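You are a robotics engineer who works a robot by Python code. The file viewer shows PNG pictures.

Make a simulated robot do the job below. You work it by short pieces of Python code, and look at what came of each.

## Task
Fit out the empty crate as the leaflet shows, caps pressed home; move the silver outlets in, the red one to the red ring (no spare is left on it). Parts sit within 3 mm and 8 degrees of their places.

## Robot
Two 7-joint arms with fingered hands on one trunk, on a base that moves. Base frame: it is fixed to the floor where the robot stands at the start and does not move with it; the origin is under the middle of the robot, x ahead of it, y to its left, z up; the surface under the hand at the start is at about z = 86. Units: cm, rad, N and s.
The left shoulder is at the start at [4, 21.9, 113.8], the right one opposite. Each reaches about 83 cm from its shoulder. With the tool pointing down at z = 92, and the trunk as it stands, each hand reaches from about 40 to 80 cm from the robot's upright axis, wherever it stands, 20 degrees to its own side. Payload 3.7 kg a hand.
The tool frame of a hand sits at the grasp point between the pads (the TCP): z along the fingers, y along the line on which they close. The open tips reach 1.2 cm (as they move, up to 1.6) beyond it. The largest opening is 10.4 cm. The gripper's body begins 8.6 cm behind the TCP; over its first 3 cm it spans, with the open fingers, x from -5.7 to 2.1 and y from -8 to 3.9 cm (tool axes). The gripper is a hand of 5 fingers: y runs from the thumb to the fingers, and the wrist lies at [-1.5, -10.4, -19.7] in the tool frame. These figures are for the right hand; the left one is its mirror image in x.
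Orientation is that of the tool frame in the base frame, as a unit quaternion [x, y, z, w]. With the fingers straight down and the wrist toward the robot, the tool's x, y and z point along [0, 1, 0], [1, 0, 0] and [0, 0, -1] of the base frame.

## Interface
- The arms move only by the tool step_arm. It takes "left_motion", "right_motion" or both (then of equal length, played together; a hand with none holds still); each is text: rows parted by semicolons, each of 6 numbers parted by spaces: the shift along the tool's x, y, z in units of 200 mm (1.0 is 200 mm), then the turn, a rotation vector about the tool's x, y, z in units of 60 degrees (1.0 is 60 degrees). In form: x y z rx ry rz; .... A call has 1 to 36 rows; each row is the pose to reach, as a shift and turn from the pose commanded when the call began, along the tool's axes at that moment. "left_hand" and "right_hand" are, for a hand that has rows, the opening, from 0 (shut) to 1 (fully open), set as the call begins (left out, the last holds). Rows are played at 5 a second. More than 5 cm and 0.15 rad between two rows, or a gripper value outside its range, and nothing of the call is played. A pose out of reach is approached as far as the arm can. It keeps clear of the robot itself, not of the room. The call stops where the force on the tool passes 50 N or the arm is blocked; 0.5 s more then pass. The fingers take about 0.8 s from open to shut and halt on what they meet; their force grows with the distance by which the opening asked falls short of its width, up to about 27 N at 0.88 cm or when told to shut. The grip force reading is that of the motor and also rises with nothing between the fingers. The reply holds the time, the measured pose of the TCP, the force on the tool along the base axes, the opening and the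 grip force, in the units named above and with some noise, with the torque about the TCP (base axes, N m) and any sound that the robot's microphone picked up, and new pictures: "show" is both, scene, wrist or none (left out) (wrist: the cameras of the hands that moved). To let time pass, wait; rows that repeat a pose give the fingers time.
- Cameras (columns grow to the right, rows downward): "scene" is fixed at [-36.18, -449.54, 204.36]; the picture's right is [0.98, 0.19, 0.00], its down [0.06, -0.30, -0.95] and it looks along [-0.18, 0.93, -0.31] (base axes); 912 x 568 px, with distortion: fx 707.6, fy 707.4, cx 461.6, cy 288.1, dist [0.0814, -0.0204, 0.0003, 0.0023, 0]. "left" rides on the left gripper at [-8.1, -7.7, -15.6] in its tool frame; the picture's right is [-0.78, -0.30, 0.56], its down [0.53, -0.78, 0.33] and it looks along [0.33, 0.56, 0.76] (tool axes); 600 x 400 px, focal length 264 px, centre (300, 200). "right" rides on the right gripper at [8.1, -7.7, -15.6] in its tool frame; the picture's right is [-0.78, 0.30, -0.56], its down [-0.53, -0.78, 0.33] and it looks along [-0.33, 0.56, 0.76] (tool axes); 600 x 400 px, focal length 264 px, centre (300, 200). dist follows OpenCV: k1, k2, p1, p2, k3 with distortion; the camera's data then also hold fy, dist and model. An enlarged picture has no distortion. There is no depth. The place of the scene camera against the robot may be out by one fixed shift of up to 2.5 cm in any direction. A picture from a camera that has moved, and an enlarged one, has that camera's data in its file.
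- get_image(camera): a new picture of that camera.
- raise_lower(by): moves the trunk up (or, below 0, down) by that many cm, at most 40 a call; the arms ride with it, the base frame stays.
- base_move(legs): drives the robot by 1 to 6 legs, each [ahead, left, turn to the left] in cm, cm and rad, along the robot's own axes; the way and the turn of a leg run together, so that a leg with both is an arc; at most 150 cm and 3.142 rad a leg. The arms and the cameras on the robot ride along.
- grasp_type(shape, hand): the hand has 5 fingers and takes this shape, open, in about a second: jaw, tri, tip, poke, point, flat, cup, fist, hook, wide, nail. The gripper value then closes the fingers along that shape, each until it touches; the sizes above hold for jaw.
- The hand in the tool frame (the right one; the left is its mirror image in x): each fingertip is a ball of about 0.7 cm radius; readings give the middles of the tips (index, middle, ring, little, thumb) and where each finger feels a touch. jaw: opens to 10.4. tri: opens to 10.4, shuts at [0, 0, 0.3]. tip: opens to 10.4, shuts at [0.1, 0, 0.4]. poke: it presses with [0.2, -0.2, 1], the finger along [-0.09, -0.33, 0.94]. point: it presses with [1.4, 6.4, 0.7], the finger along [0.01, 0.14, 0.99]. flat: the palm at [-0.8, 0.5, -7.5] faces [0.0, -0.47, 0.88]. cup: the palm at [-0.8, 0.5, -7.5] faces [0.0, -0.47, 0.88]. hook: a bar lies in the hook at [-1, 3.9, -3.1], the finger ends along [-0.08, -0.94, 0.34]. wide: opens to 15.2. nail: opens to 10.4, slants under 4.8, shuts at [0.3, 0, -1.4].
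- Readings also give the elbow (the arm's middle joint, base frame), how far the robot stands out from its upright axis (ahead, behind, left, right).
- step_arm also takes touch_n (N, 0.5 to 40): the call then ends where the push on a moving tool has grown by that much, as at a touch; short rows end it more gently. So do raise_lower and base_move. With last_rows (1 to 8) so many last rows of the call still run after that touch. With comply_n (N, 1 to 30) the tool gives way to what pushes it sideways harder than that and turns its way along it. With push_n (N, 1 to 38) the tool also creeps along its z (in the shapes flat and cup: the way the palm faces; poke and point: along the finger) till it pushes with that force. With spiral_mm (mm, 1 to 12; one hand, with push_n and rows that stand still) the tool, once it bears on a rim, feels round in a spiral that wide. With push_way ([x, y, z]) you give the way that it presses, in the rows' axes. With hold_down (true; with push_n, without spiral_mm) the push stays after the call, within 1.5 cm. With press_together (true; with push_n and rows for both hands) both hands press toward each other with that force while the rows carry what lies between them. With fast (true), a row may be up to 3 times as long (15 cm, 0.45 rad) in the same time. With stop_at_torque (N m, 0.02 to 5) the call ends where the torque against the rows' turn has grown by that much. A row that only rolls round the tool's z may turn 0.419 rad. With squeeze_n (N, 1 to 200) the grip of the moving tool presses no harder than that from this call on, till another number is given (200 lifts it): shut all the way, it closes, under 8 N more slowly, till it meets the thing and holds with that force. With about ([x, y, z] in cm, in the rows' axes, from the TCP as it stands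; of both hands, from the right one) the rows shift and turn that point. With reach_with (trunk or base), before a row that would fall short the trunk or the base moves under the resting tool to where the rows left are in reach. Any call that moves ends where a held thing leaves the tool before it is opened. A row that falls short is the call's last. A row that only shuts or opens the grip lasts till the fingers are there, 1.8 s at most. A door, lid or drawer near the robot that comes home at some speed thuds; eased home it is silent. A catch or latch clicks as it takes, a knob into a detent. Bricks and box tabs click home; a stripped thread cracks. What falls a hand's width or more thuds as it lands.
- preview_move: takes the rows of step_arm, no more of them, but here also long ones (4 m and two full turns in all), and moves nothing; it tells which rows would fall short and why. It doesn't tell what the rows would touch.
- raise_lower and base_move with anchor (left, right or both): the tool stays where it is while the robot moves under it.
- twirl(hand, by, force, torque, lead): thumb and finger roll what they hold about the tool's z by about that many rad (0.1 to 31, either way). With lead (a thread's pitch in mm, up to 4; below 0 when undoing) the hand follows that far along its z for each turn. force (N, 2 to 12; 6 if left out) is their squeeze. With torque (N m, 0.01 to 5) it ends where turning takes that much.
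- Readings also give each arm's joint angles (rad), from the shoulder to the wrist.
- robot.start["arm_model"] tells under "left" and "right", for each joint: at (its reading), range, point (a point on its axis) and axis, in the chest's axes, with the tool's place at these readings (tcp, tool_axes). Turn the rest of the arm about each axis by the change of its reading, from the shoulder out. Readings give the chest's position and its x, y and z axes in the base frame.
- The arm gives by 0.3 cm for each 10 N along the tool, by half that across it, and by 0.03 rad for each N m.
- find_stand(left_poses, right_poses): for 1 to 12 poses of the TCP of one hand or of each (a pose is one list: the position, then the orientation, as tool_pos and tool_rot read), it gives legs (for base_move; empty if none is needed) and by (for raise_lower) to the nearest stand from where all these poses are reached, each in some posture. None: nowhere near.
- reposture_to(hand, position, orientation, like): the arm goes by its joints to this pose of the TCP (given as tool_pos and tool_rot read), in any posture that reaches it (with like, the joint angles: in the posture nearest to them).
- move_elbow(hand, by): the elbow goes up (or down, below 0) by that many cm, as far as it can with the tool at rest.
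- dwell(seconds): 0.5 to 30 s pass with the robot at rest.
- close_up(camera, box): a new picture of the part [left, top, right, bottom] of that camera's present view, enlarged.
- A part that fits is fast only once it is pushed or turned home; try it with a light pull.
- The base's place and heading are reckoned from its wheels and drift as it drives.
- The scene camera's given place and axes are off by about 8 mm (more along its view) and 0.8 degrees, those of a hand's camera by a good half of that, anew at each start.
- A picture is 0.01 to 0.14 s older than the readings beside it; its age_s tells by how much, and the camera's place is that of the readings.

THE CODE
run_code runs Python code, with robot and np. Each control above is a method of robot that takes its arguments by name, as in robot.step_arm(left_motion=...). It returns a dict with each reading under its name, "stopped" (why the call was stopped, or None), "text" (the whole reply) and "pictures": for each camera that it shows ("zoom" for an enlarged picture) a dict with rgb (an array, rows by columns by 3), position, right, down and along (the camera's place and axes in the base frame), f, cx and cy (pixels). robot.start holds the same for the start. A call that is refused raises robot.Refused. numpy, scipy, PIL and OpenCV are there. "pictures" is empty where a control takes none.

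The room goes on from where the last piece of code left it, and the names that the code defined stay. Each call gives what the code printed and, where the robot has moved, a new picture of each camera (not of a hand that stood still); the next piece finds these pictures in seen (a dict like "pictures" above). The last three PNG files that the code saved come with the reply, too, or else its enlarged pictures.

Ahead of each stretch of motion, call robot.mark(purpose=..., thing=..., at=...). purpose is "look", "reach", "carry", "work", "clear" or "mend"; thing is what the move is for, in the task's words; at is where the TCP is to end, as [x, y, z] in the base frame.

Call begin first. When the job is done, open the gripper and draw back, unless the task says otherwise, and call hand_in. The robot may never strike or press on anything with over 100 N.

Request:
begin()

```text
The code runs in /workdir/runs/start0.
time: 0.0
left_tool_pos: [33.32, 48.75, 114.68]
left_tool_rot: [0.707, 0.707, 0.0, 0.001]
left_contact_force: [0.3, 0.3, -0.2]
left_ft_torque: [0.0, 0.01, -0.05]
left_grip_width: 10.36
left_grasp_force: 0.1
left_shape: jaw
left_fingertips: [[-0.63, 5.77, 0.27], [1.11, 5.89, 0.44], [2.79, 5.99, -0.07], [4.25, 5.73, -1.96], [0.04, -5.83, 0.13]]
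left_joint angles: [0.93, 1.946, -0.429, 1.862, 1.885, -1.356, 0.122]
left_elbow: [-3.61, 51.73, 121.68]
right_tool_pos: [42.41, 4.5, 116.83]
right_tool_rot: [0.707, 0.707, -0.001, 0.001]
right_contact_force: [0.5, -0.1, -0.2]
right_ft_torque: [-0.02, 0.0, 0.01]
right_grip_width: 10.36
right_grasp_force: 0.0
right_shape: jaw
right_fingertips: [[0.64, 5.85, 0.26], [-1.01, 5.96, 0.37], [-2.75, 6.0, -0.01], [-4.33, 5.76, -1.92], [0.02, -5.88, 0.14]]
right_joint angles: [2.11, 0.187, -1.401, 1.682, -1.658, 1.73, -1.66]
right_elbow: [30.67, -25.81, 130.46]
trunk travel left (down, up): [-37.5, 9.6]
robot x, y, heading: [0.01, -0.29, 0.003]
stands out: [50.0, 36.0, 58.4, 31.2]
chest position: [0.21, 0.23, 113.71]
chest axes: [[1.0, 0.0, -0.0007], [0.0, 1.0, -0.0023], [0.0007, 0.0023, 1.0]]
at 0 s; pictures: scene, right, left
```

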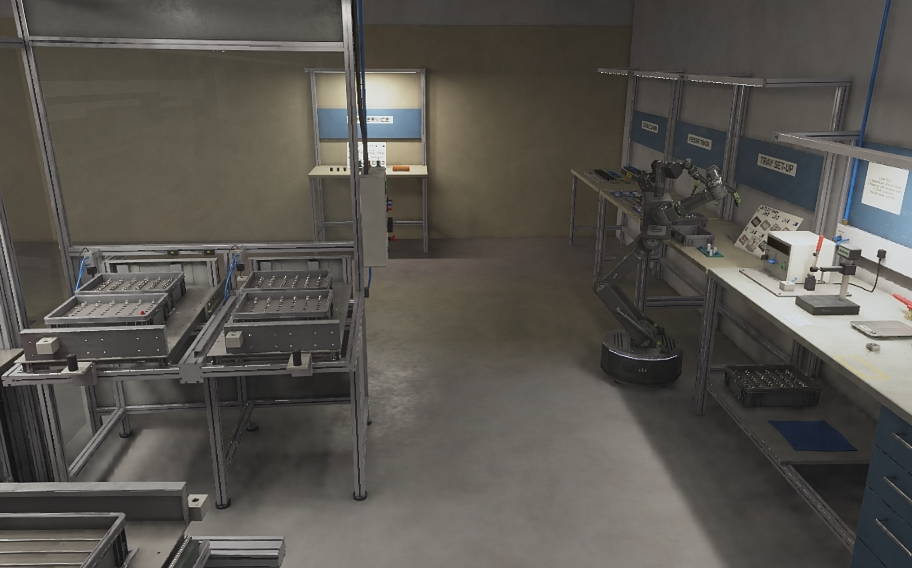

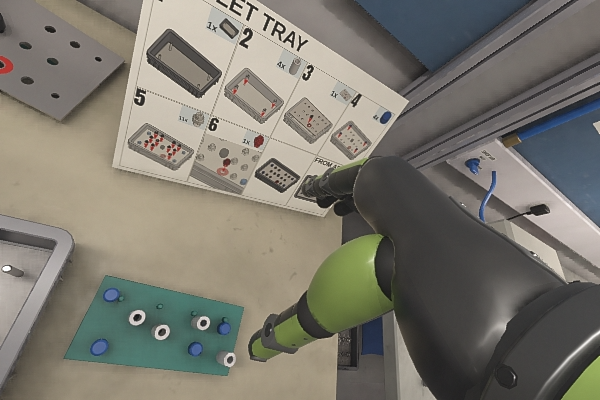

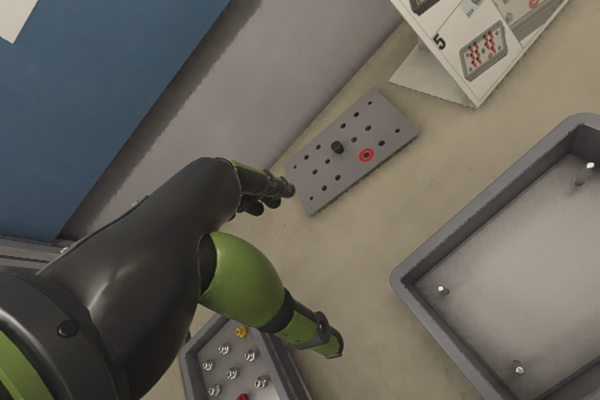

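```python
from PIL import Image
import os, json
print(robot.start.keys())
print(os.getcwd())
for k,p in robot.start['pictures'].items():
    print(k,{a:b for a,b in p.items() if a!='rgb'})
print(json.dumps(robot.start['arm_model'],default=str))
def zoom(cam,box,name):
    r=robot.close_up(camera=cam,box=box)
    p=r['pictures']['zoom']
    Image.fromarray(p['rgb']).save(name)
    return p
z1=zoom('right',[110,0,410,220],'z1.png')
z2=zoom('scene',[620,130,840,300],'z2.png')
print(z1['rgb'].shape,z2['rgb'].shape)
```

```text
dict_keys(['stopped', 'text', 'time', 'left_tool_pos', 'left_tool_rot', 'left_contact_force', 'left_ft_torque', 'left_grip_width', 'left_grasp_force', 'left_shape', 'left_fingertips', 'left_joint angles', 'left_elbow', 'right_tool_pos', 'right_tool_rot', 'right_contact_force', 'right_ft_torque', 'right_grip_width', 'right_grasp_force', 'right_shape', 'right_fingertips', 'right_joint angles', 'right_elbow', 'trunk travel left (down, up)', 'robot x, y, heading', 'stands out', 'chest position', 'chest axes', 'pictures', 'arm_model'])
/workdir/runs/start0
scene {'position': array([ -36.18, -449.54,  204.36]), 'right': array([0.981 , 0.1942, 0.    ]), 'down': array([ 0.0597, -0.3014, -0.9516]), 'along': array([-0.1848,  0.9335, -0.3073]), 'f': 707.6, 'cx': 461.6, 'cy': 288.1, 'fy': 707.4, 'dist': array([ 0.0814, -0.0204,  0.0003,  0.0023,  0.    ]), 'model': 'radial', 'age_s': 0.038}
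right {'position': array([ 34.67,  12.9 , 132.31]), 'right': array([ 0.2969, -0.7754,  0.5574]), 'down': array([-0.7767, -0.5357, -0.3314]), 'along': array([ 0.5555, -0.3345, -0.7613]), 'f': 264.0, 'cx': 300.0, 'cy': 200.0, 'age_s': 0.015}
left {'position': array([ 25.41,  40.71, 130.28]), 'right': array([-0.2965, -0.7761, -0.5566]), 'down': array([-0.7763,  0.5353, -0.3329]), 'along': array([ 0.5563,  0.3334, -0.7611]), 'f': 264.0, 'cx': 300.0, 'cy': 200.0, 'age_s': 0.015}
{"left": {"at": [0.93009, 1.94622, -0.42935, 1.86157, 1.8853, -1.35647, 0.12287], "range": [[-1.15192, 2.96706], [-0.40143, 2.56563], [-2.56563, 2.56563], [0.03491, 2.51327], [-2.86234, 2.86234], [-2.00713, 2.00713], [-3.00197, 3.00197]], "point": [[3.92, 14.8, 0.1], [3.92, 21.66, 0.11], [1.12, 30.5, 2.21], [-3.7, 51.45, 8.12], [4.68, 52.19, 12.71], [22.64, 49.77, 20.95], [25.95, 49.79, 16.56]], "axis": [[0.0, -1.0, -0.0023], [0.5972, -0.0018, 0.8021], [0.2941, -0.9299, -0.2211], [0.4299, 0.3353, -0.8383], [-0.9021, 0.1214, -0.414], [-0.0977, -0.9922, -0.0779], [-0.6024, -0.0033, 0.7982]], "slides": [false, false, false, false, false, false, false], "tcp": [33.1, 48.35, 1.23], "tool_axes": [[-0.0001, 1.0, 0.0041], [1.0, 0.0001, 0.0008], [0.0008, 0.0041, -1.0]]}, "right": {"at": [2.11045, 0.18605, -1.40115, 1.6825, -1.65894, 1.7298, -1.66033], "range": [[-1.15192, 2.96706], [-0.40143, 2.56563], [-2.56563, 2.56563], [0.03491, 2.51327], [-2.86234, 2.86234], [-2.00713, 2.00713], [-3.00197, 3.00197]], "point": [[3.92, -15.32, 0.03], [3.92, -22.17, 0.01], [11.94, -23.94, 4.82], [30.79, -26.14, 16.51], [32.25, -17.09, 19.29], [31.76, 2.48, 22.93], [35.07, 2.5, 18.54]], "axis": [[0.0, -1.0, -0.0023], [0.5144, 0.0019, -0.8576], [0.8427, -0.1862, 0.5051], [-0.5338, -0.1678, 0.8288], [-0.0248, 0.9828, 0.183], [-0.795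, 0.0916, -0.5997], [0.6024, 0.0027, -0.7982]], "slides": [false, false, false, false, false, false, false], "tcp": [42.22, 4.05, 3.22], "tool_axes": [[0.0001, 1.0, 0.0035], [1.0, -0.0001, 0.0007], [0.0007, 0.0035, -1.0]]}}
(400, 600, 3) (572, 912, 3)
at 0 s; pictures: z1.png, z2.png
```

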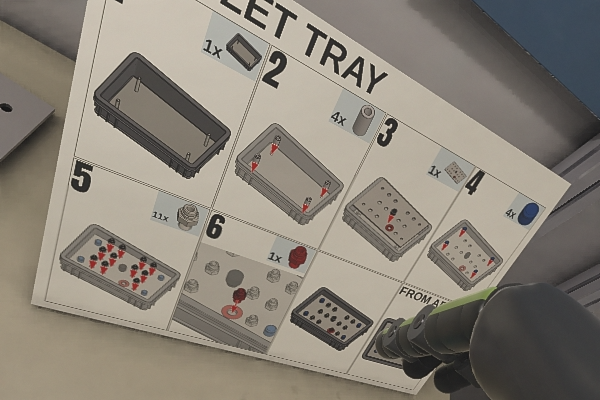

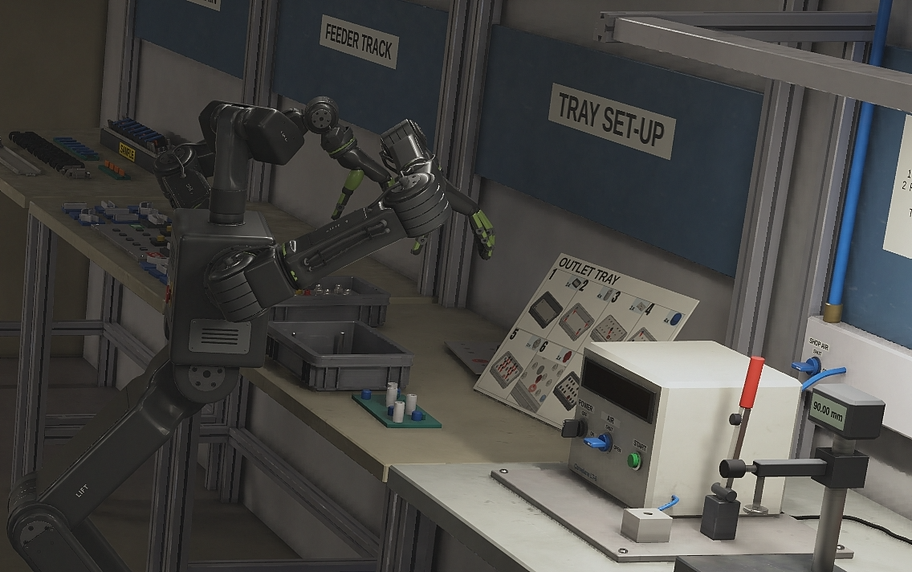

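```python
def zooms(cam,boxes,name,cols=2):
    ims=[];ps=[]
    for b in boxes:
        p=robot.close_up(camera=cam,box=b)['pictures']['zoom']; ps.append(p); ims.append(p['rgb'])
    h,w=ims[0].shape[:2]
    rows=(len(ims)+cols-1)//cols
    M=np.zeros((rows*h,cols*w,3),np.uint8)
    for i,im in enumerate(ims):
        M[(i//cols)*h:(i//cols)*h+im.shape[0],(i%cols)*w:(i%cols)*w+im.shape[1]]=im
    Image.fromarray(M).save(name)
    return ps
zooms('right',[[130,10,250,100],[205,40,325,130],[270,70,370,140],[310,90,410,170]],'z1.png')
zooms('right',[[110,95,215,175],[180,120,285,200],[240,140,330,205],[280,145,370,215]],'z2.png')
zooms('scene',[[730,195,810,265]],'z3.png',1)
```

```text
at 0 s; pictures: z1.png, z2.png, z3.png
```

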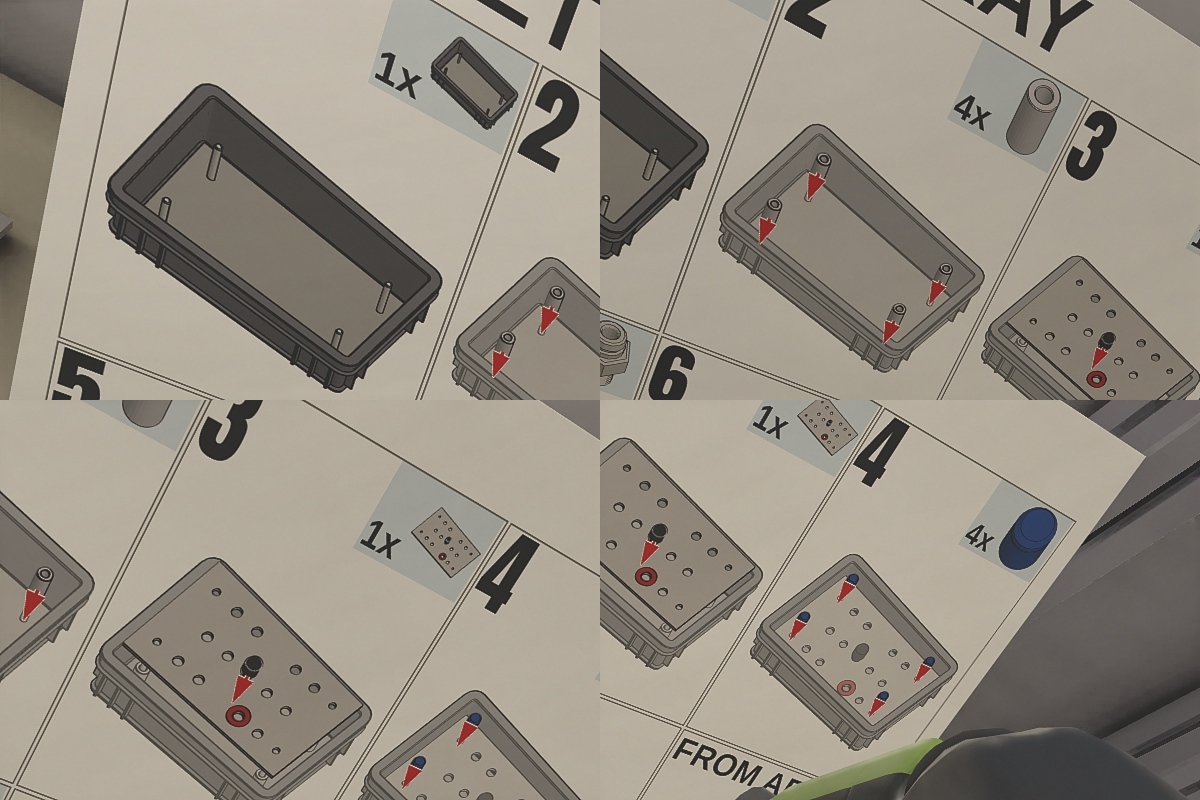

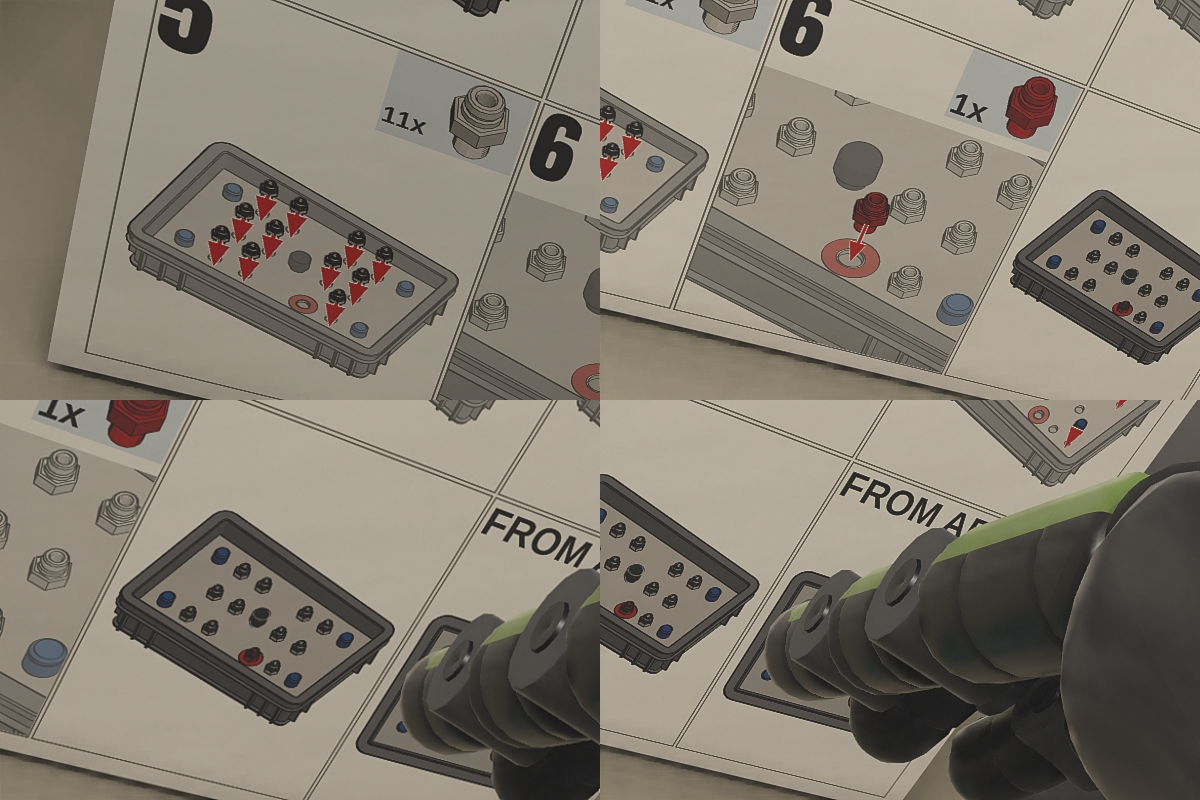

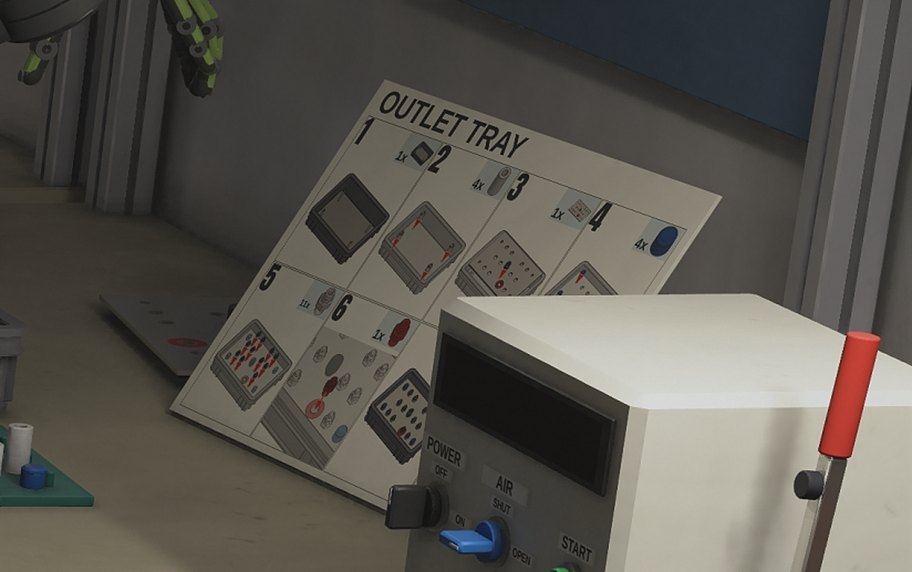

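```python
zooms('right',[[55,265,255,395],[0,205,100,300],[0,0,135,130],[60,270,165,365]],'z1.png')
zooms('left',[[270,80,430,220],[380,100,600,400],[170,305,315,400],[420,255,545,390]],'z2.png')
zooms('scene',[[660,195,750,265]],'z3.png',1)
```

```text
at 0 s; pictures: z1.png, z2.png, z3.png
```

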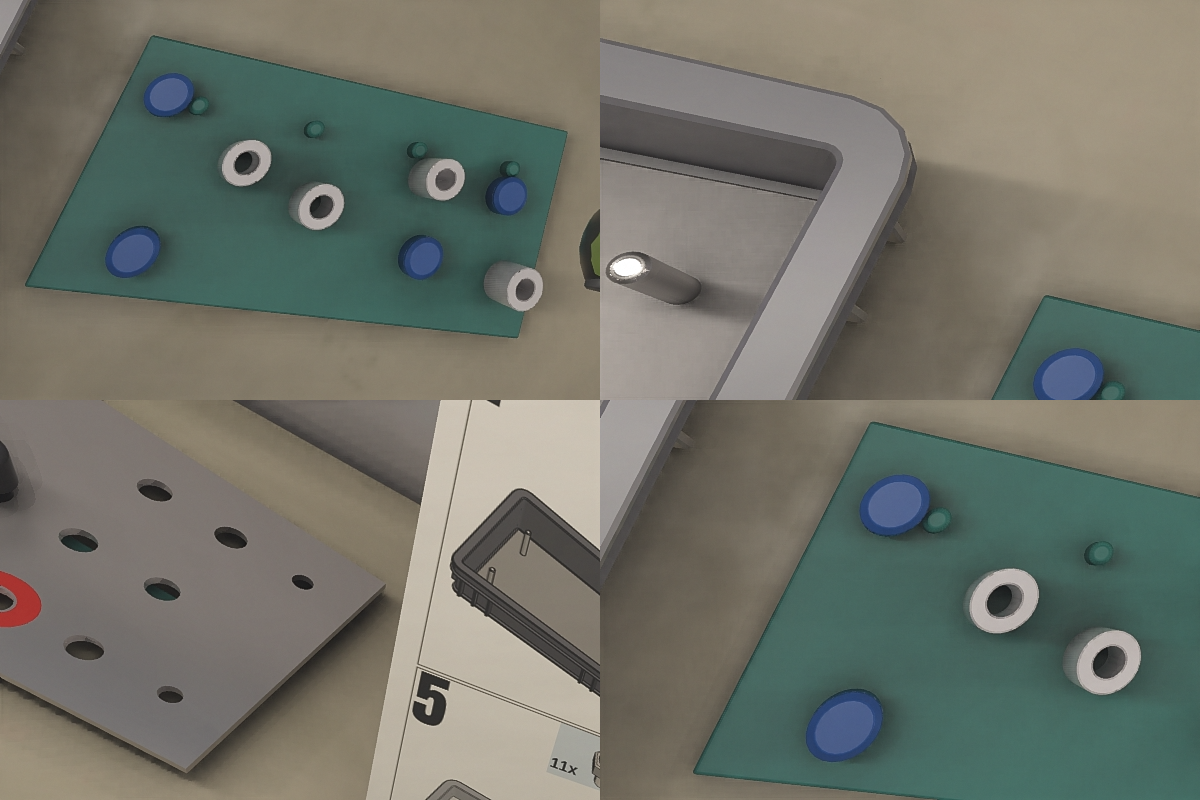

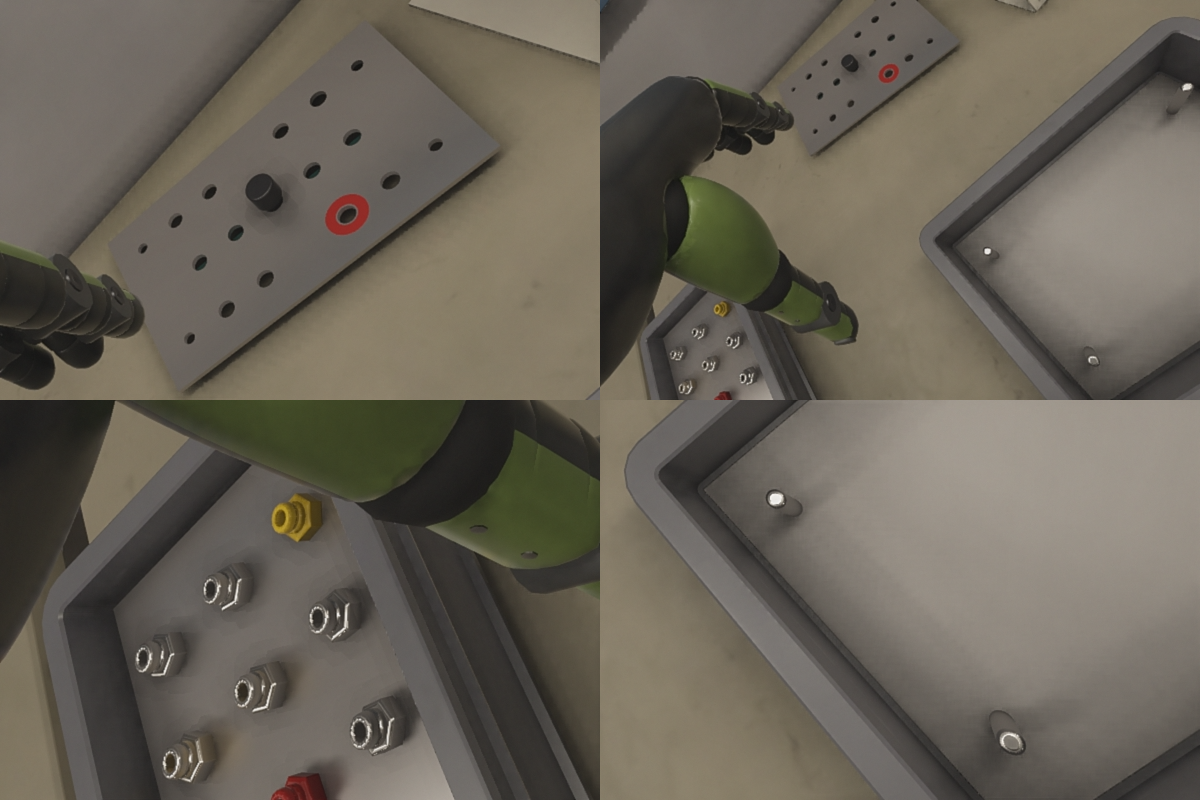

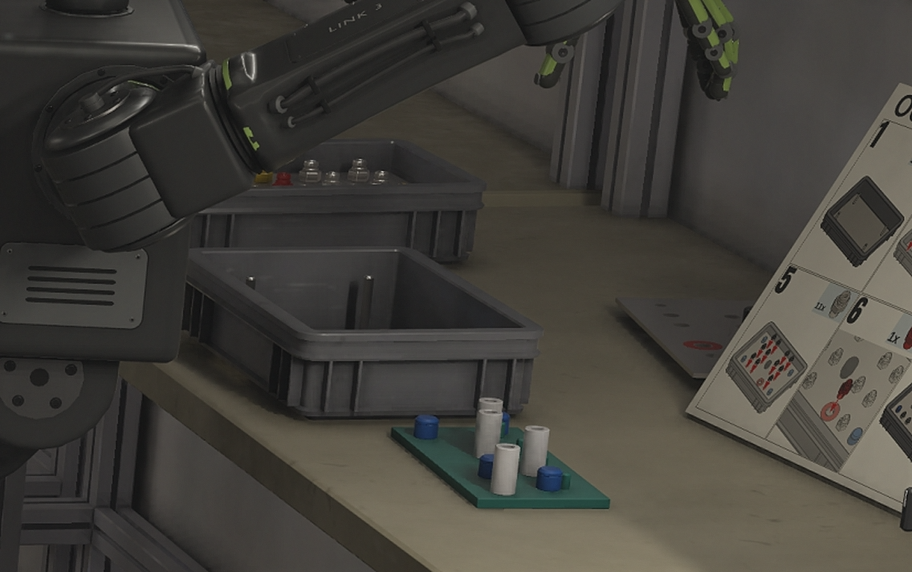

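```python
import cv2
from scipy.spatial.transform import Rotation as Rot, Slerp
from PIL import ImageDraw
np.set_printoptions(precision=3,suppress=True,linewidth=160)
def ray(p,u,v):
    if 'dist' in p and p['dist'] is not None:
        K=np.array([[p['f'],0,p['cx']],[0,p.get('fy',p['f']),p['cy']],[0,0,1]])
        x,y=cv2.undistortPoints(np.array([[[u,v]]],float),K,np.array(p['dist']))[0,0]
    else:
        x=(u-p['cx'])/p['f'];y=(v-p['cy'])/p.get('fy',p['f'])
    d=np.array(p['along'])+x*np.array(p['right'])+y*np.array(p['down'])
    return np.array(p['position'],float),d/np.linalg.norm(d)
def onz(p,u,v,z):
    o,d=ray(p,u,v); return o+d*(z-o[2])/d[2]
def proj(p,X):
    X=np.asarray(X,float); d=X-np.array(p['position'])
    z=d@np.array(p['along']); x=d@np.array(p['right'])/z; y=d@np.array(p['down'])/z
    if 'dist' in p and p['dist'] is not None:
        k1,k2,p1,p2,k3=p['dist']; r2=x*x+y*y; s=1+k1*r2+k2*r2*r2+k3*r2**3
        x,y=x*s+2*p1*x*y+p2*(r2+2*x*x), y*s+p1*(r2+2*y*y)+2*p2*x*y
    u=p['cx']+p['f']*x; v=p['cy']+p.get('fy',p['f'])*y
    return np.stack([np.where(z>0,u,-1e4),np.where(z>0,v,-1e4)],-1)
def tri(rays):
    A=np.zeros((3,3));b=np.zeros(3)
    for o,d in rays:
        M=np.eye(3)-np.outer(d,d);A+=M;b+=M@o
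    X=np.linalg.solve(A,b)
    return X,[float(np.linalg.norm(np.cross(X-o,d))) for o,d in rays]
def ortho(p,z,xr,yr,s=10,grid=5):
    # picture: up = +x, left = +y
    xs=xr[1]-(np.arange(int((xr[1]-xr[0])*s))+.5)/s; ys=yr[1]-(np.arange(int((yr[1]-yr[0])*s))+.5)/s
    X,Y=np.meshgrid(xs,ys,indexing='ij'); P=np.stack([X,Y,np.full_like(X,z)],-1)
    uv=proj(p,P).astype(np.float32)-0.5
    im=cv2.remap(p['rgb'],uv[...,0],uv[...,1],cv2.INTER_CUBIC)
    im=Image.fromarray(im)
    if grid:
        d=ImageDraw.Draw(im,'RGBA')
        for x in np.arange(np.ceil(xr[0]/grid)*grid,xr[1],grid):
            d.line([(0,(xr[1]-x)*s),(im.size[0],(xr[1]-x)*s)],fill=(255,255,0,60)); d.text((2,(xr[1]-x)*s),'%g'%x,fill=(255,255,0,255))
        for y in np.arange(np.ceil(yr[0]/grid)*grid,yr[1],grid):
            d.line([((yr[1]-y)*s,0),((yr[1]-y)*s,im.size[1])],fill=(255,255,0,60)); d.text(((yr[1]-y)*s,2),'%g'%y,fill=(255,255,0,255))
    return im
S0=robot.start['pictures']
ortho(S0['right'],86,(15,90),(-40,60),10).save('z1.png')
ortho(S0['left'],86,(10,90),(5,110),10).save('z2.png')
```

```text
at 0 s; pictures: z1.png, z2.png
```

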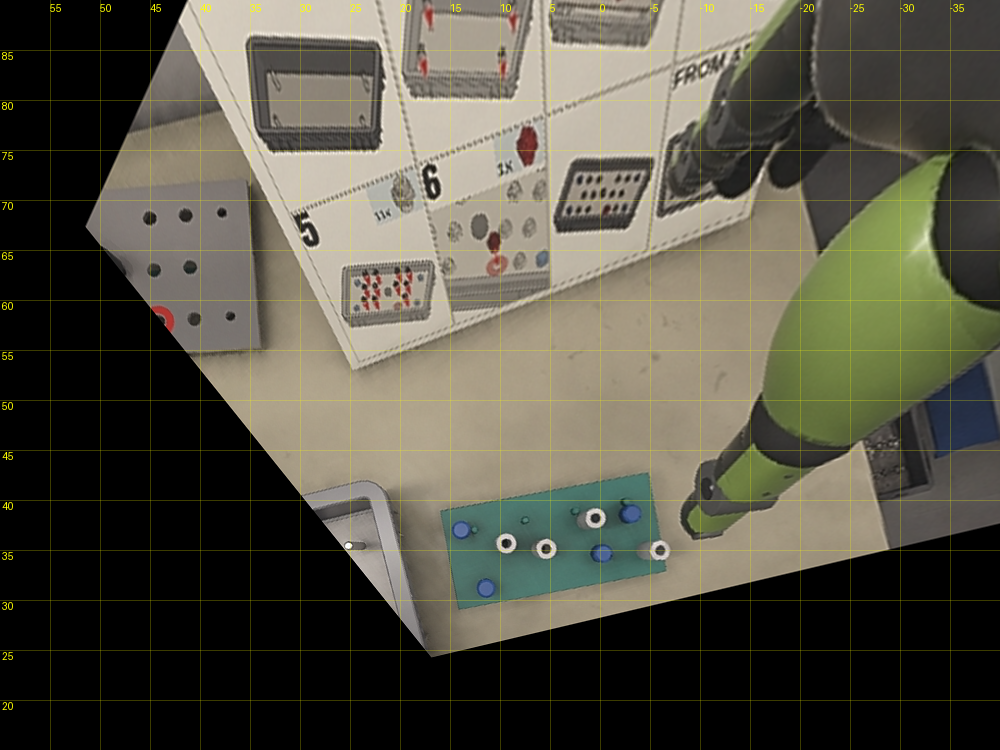

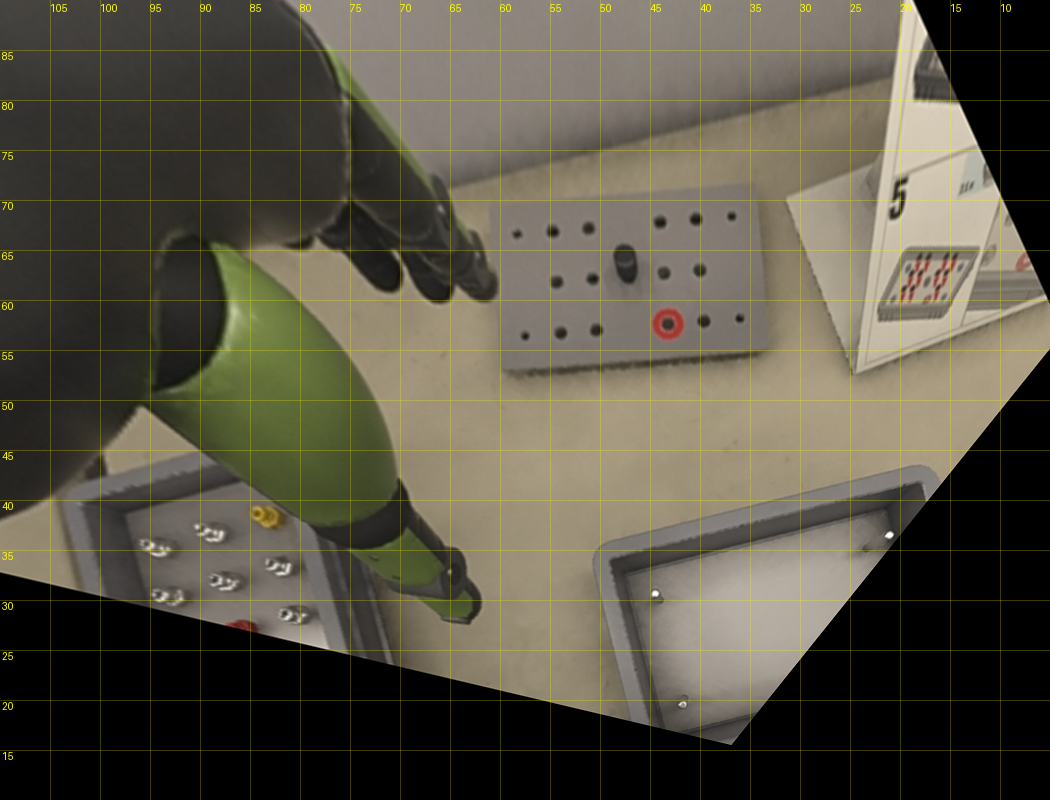

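```python
import time
print({a:b for a,b in z1.items() if a!='rgb'})
print({a:b for a,b in z2.items() if a!='rgb'})
print(robot.start['right_tool_rot'],robot.start['right_tool_pos'])
g=robot.get_image(camera='right'); print(g.keys()); print(g['text'])
for i in range(4):
    g=robot.get_image(camera='right')['pictures']['right']; print(g['position'],g['along'],g['right'])
ps=zooms('scene',[[672,212,722,245],[690,232,730,262],[700,160,750,215],[665,200,715,232]],'z1.png')
print([p['f'] for p in ps])
```

```text
{'position': array([ 34.67,  12.9 , 132.31]), 'right': array([ 0.297, -0.775,  0.557]), 'down': array([-0.777, -0.536, -0.331]), 'along': array([ 0.555, -0.335, -0.761]), 'f': 480.0, 'cx': 372.7, 'cy': 363.6, 'age_s': 0.015}
{'position': array([ -36.18, -449.54,  204.36]), 'right': array([0.981, 0.194, 0.   ]), 'down': array([ 0.06 , -0.301, -0.952]), 'along': array([-0.185,  0.933, -0.307]), 'f': 2398.8, 'cx': -436.1, 'cy': 531.4, 'age_s': 0.038}
[0.707, 0.707, -0.001, 0.001] [42.41, 4.5, 116.83]
dict_keys(['stopped', 'text', 'taken', 'pictures'])
taken
[ 34.67  12.9  132.31] [ 0.555 -0.335 -0.761] [ 0.297 -0.775  0.557]
[ 34.67  12.9  132.31] [ 0.555 -0.335 -0.761] [ 0.297 -0.775  0.557]
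[ 34.67  12.9  132.31] [ 0.555 -0.335 -0.761] [ 0.297 -0.775  0.557]
[ 34.67  12.9  132.31] [ 0.555 -0.335 -0.761] [ 0.297 -0.775  0.557]
[11304.0, 11304.0, 7419.3, 11304.0]
at 0 s; pictures: z1.png
```

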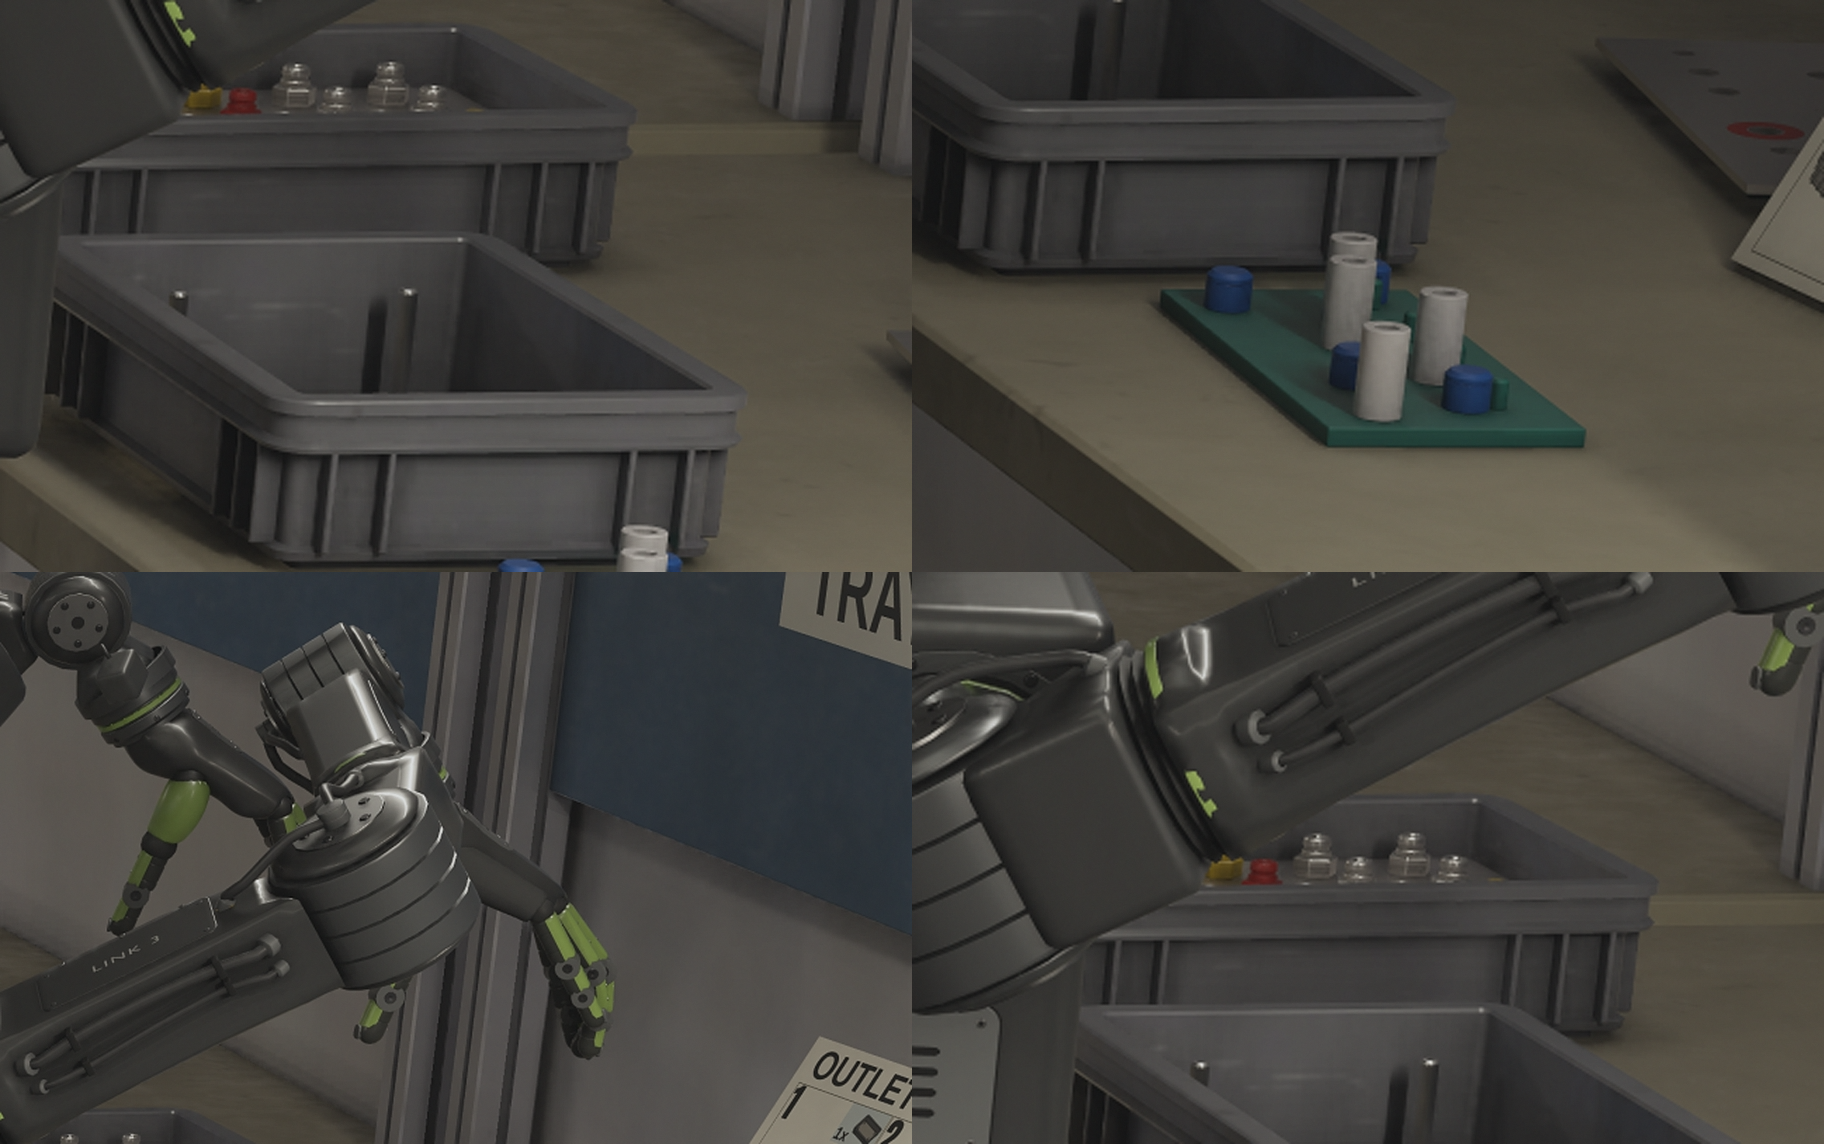

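```python
import pickle
def hires(cam,k=4,box=(0,0,600,400)):
    tw,th=600/k,400/k
    nx=int(np.ceil((box[2]-box[0])/tw-1e-6)); ny=int(np.ceil((box[3]-box[1])/th-1e-6))
    x0=min(max(box[0],0),600-nx*tw); y0=min(max(box[1],0),400-ny*th)
    M=np.zeros((ny*400,nx*600,3),np.uint8); P=[]
    for j in range(ny):
        for i in range(nx):
            p=robot.close_up(camera=cam,box=[x0+i*tw,y0+j*th,x0+(i+1)*tw,y0+(j+1)*th])['pictures']['zoom']
            M[j*400:(j+1)*400,i*600:(i+1)*600]=p['rgb']; P.append(p)
    q={a:np.mean([np.array(p[a]) for p in P],0) for a in ('position','right','down','along')}
    q.update(rgb=M,f=P[0]['f'],cx=P[0]['cx'],cy=P[0]['cy'],cam=cam)
    q['spread']=float(np.std([p['position'] for p in P],0).max())
    return q
t=time.time()
H={}
H['r0']=hires('right',4); H['l0']=hires('left',4)
print(time.time()-t,[ (H[k]['f'],H[k]['cx'],H[k]['cy'],H[k]['spread']) for k in H])
Image.fromarray(H['r0']['rgb']).save('z1.png');Image.fromarray(H['l0']['rgb']).save('z2.png')
```

```text
16.84720015525818 [(1056.1, 1200.0, 800.0, 2.842170943040401e-14), (1056.1, 1200.0, 800.0, 7.105427357601002e-15)]
at 0 s; pictures: none, as the robot has not moved
```

```python
def crop(p,X,half=60,scale=3,mark=True):
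    u,v=proj(p,X); u0,v0=int(round(u))-half,int(round(v))-half
    im=Image.fromarray(p['rgb']).crop((u0,v0,u0+2*half,v0+2*half)).resize((2*half*scale,)*2,Image.BICUBIC)
    d=ImageDraw.Draw(im)
    if mark:
        a,b=(u-u0)*scale,(v-v0)*scale; d.line([(a-5,b),(a+5,b)],fill=(255,0,255)); d.line([(a,b-5),(a,b+5)],fill=(255,0,255))
    d.text((2,2),'%d,%d x%d'%(u0,v0,scale),fill=(255,255,0))
    return im
def sheet(ims,name,cols=4):
    w=max(i.size[0] for i in ims);h=max(i.size[1] for i in ims); rows=(len(ims)+cols-1)//cols
    M=Image.new('RGB',(min(cols,len(ims))*w,rows*h))
    for i,im in enumerate(ims): M.paste(im,((i%cols)*w,(i//cols)*h))
    M.save(name)
def blob(p,u,v,half,fn):
    u0,v0=max(int(u)-half,0),max(int(v)-half,0)
    a=p['rgb'][v0:int(v)+half,u0:int(u)+half].astype(float)
    m=fn(a).astype(np.uint8)
    n,lab,st,c=cv2.connectedComponentsWithStats(m)
    if n<2: return None
    i=1+np.argmax(st[1:,4]); return c[i]+[u0+.5,v0+.5],st[i,4]
bright=lambda a:a.min(-1)>215
a=blob(H['r0'],6.5*4,268.5*4,30,bright); b=blob(H['l0'],592*4,165*4,30,bright)
print(a,b)
X,e=tri([ray(H['r0'],*a[0]),ray(H['l0'],*b[0])]); print(X,e)
for uv in [(441,288),(519,370)]:
    c=blob(H['l0'],uv[0]*4,uv[1]*4,30,bright); print(c,onz(H['l0'],*c[0],X[2]))
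for z in (86.5,87.5):
  sheet([ortho(H['r0'],z,(50,75),(30,62),20,1),ortho(H['l0'],z,(50,75),(30,62),20,1)],'z%d.png'%(1 if z<87 else 2),2)
sheet([ortho(H['r0'],93,(15,48),(15,52),20,1),ortho(H['l0'],93,(15,48),(15,52),20,1)],'z3.png',2)
```

```text
(array([  26.579, 1074.105]), np.int32(354)) (array([2360.056,  661.151]), np.int32(261))
[35.21  23.61  91.655] [0.1333017671478243, 0.1333017671478306]
(array([1768.5, 1150. ]), np.int32(2)) [30.009 43.778 91.655]
(array([2074.597, 1475.5  ]), np.int32(31)) [20.409 41.6   91.655]
at 0 s; pictures: z1.png, z2.png, z3.png
```

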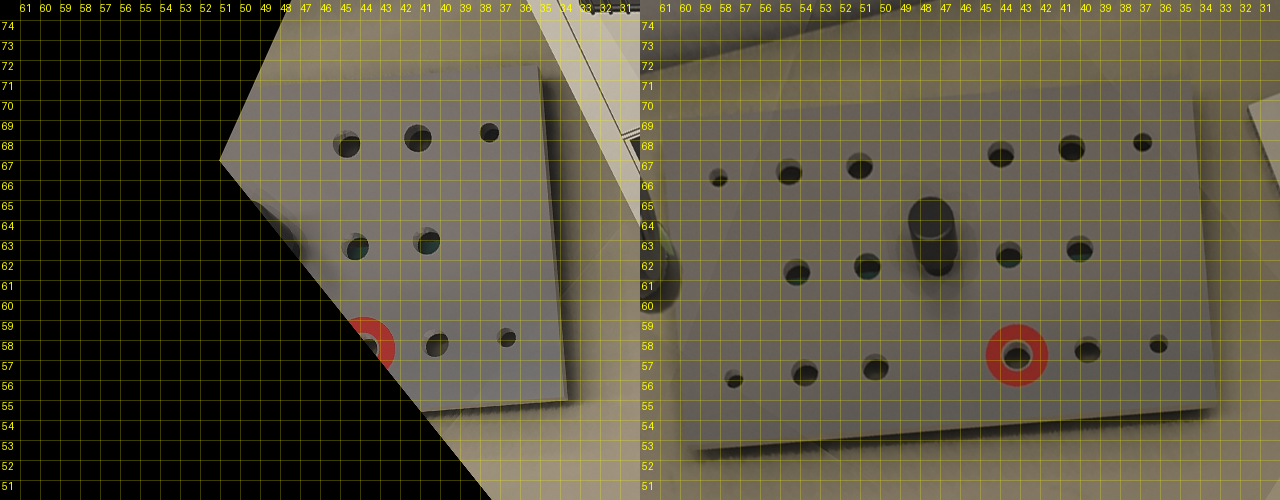

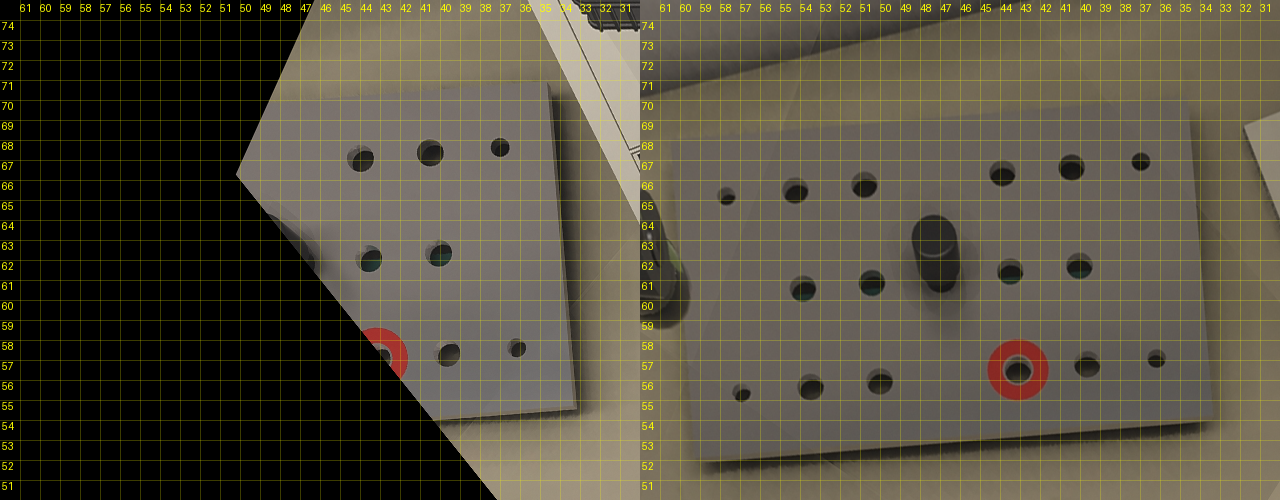

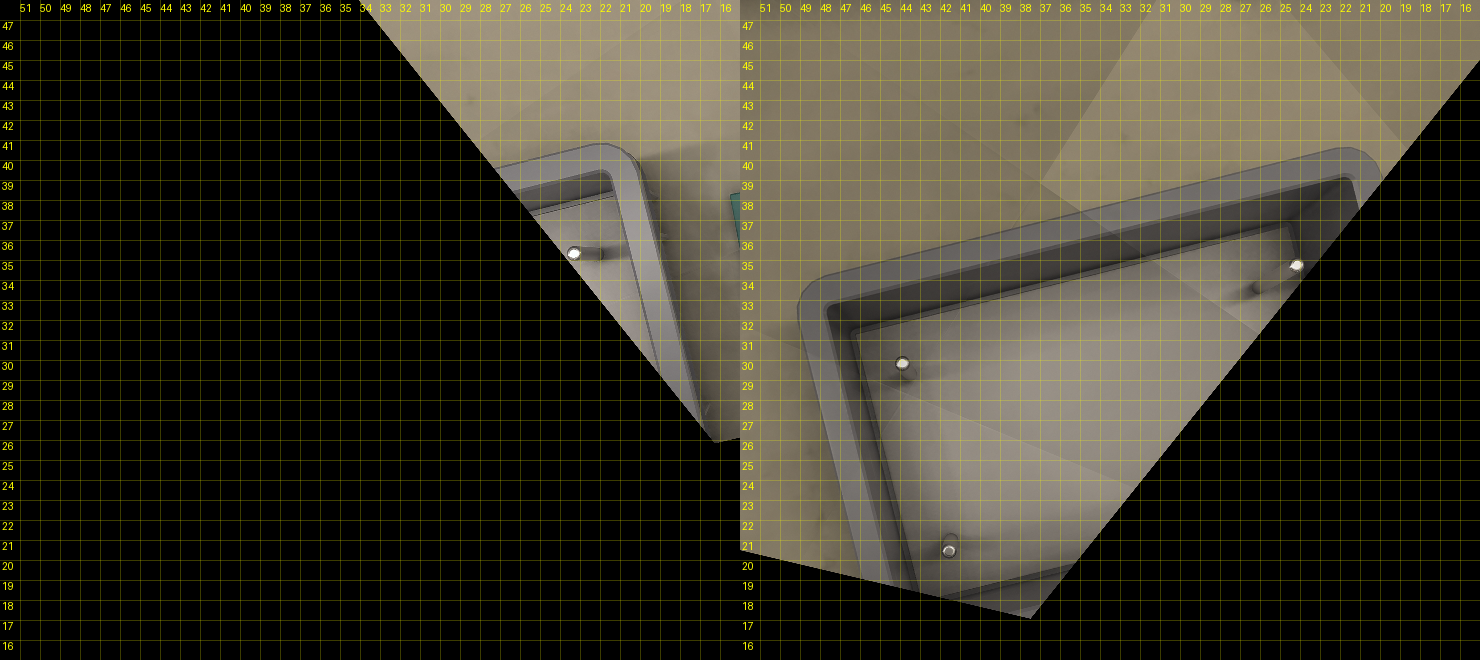

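```python
from scipy.optimize import least_squares
AM=robot.start['arm_model']
def fk(h,q):
    m=AM[h]; R=np.eye(3); t=np.zeros(3); pts=[]
    for i in range(7):
        a=np.array(m['axis'][i]);a/=np.linalg.norm(a);p=np.array(m['point'][i])
        pts.append(R@p+t)
        Ri=Rot.from_rotvec(a*(q[i]-m['at'][i])).as_matrix()
        t=R@(p-Ri@p)+t; R=R@Ri
    return R@np.array(m['tcp'])+t, R@np.array(m['tool_axes']).T, np.array(pts)
def Rdown(yaw):
    return Rot.from_euler('z',yaw).as_matrix()@np.array([[0,1,0],[1,0,0],[0,0,-1.]]).T
def ik(h,P,R,q0):
    rg=np.array(AM[h]['range'])
    def res(q):
        p,r,_=fk(h,q); return np.r_[p-P,20*Rot.from_matrix(r@R.T).as_rotvec(),0.05*(q-q0)]
    s=least_squares(res,np.clip(q0,rg[:,0]+1e-3,rg[:,1]-1e-3),bounds=(rg[:,0],rg[:,1]))
    return s.x,np.linalg.norm(s.fun[:6])
TH=0.25
def bench(u,v): return np.array([u*np.cos(TH)-v*np.sin(TH),u*np.sin(TH)+v*np.cos(TH)])
def tobench(x,y): return np.array([x*np.cos(TH)+y*np.sin(TH),-x*np.sin(TH)+y*np.cos(TH)])
for n,p in dict(crate=(27.8,32.6),plate=(60.9,47.1),mat=(36,5)).items(): print(n,tobench(*p))
ortho(H['l0'],92.5,(15,50),(60,100),25,1).save('z1.png')
ortho(H['r0'],90.2,(27,45),(-8,18),40,1).save('z2.png')
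Q=Rot.from_matrix(Rdown(TH)).as_quat()
def ps(u,v,z,yaw=TH): return [*bench(u,v),z,*Rot.from_matrix(Rdown(yaw)).as_quat()]
print(robot.find_stand(right_poses=[ps(30,14,90),ps(40,14,90),ps(30,35,90),ps(40,35,90),ps(33,-12,89),ps(39,5,89),ps(30,35,99)])['text'])
print(robot.find_stand(right_poses=[ps(30,14,90),ps(40,14,90),ps(30,35,90),ps(40,35,90),ps(33,-12,89),ps(39,5,89),ps(30,35,99)],left_poses=[ps(70.6,30.5,89.5,0.08),ps(35,24.7,93),ps(35,24.7,100)])['text'])
print(robot.find_stand(right_poses=[ps(30,14,90),ps(40,14,90),ps(30,35,90),ps(40,35,90),ps(33,-12,89),ps(39,5,89),ps(30,35,99)],left_poses=[ps(70.6,30.5,89.5,0.08),ps(35,24.7,93),ps(35,24.7,100),ps(30,17,92),ps(30,32,92),ps(50,80,92),ps(35,80,92)])['text'])
```

```text
crate [35.001 24.709]
plate [70.659 30.569]
mat [36.118 -4.062]
legs: [[-7.5, 22.5, 0.0]]
by: 0.0
legs: [[-7.5, 30.0, 0.0], [0.0, 0.0, -0.262]]
by: 0.0
legs: [[-7.5, 37.5, 0.0], [0.0, 0.0, -0.262]]
by: -10.0
at 0 s; pictures: scene, z1.png, z2.png
```

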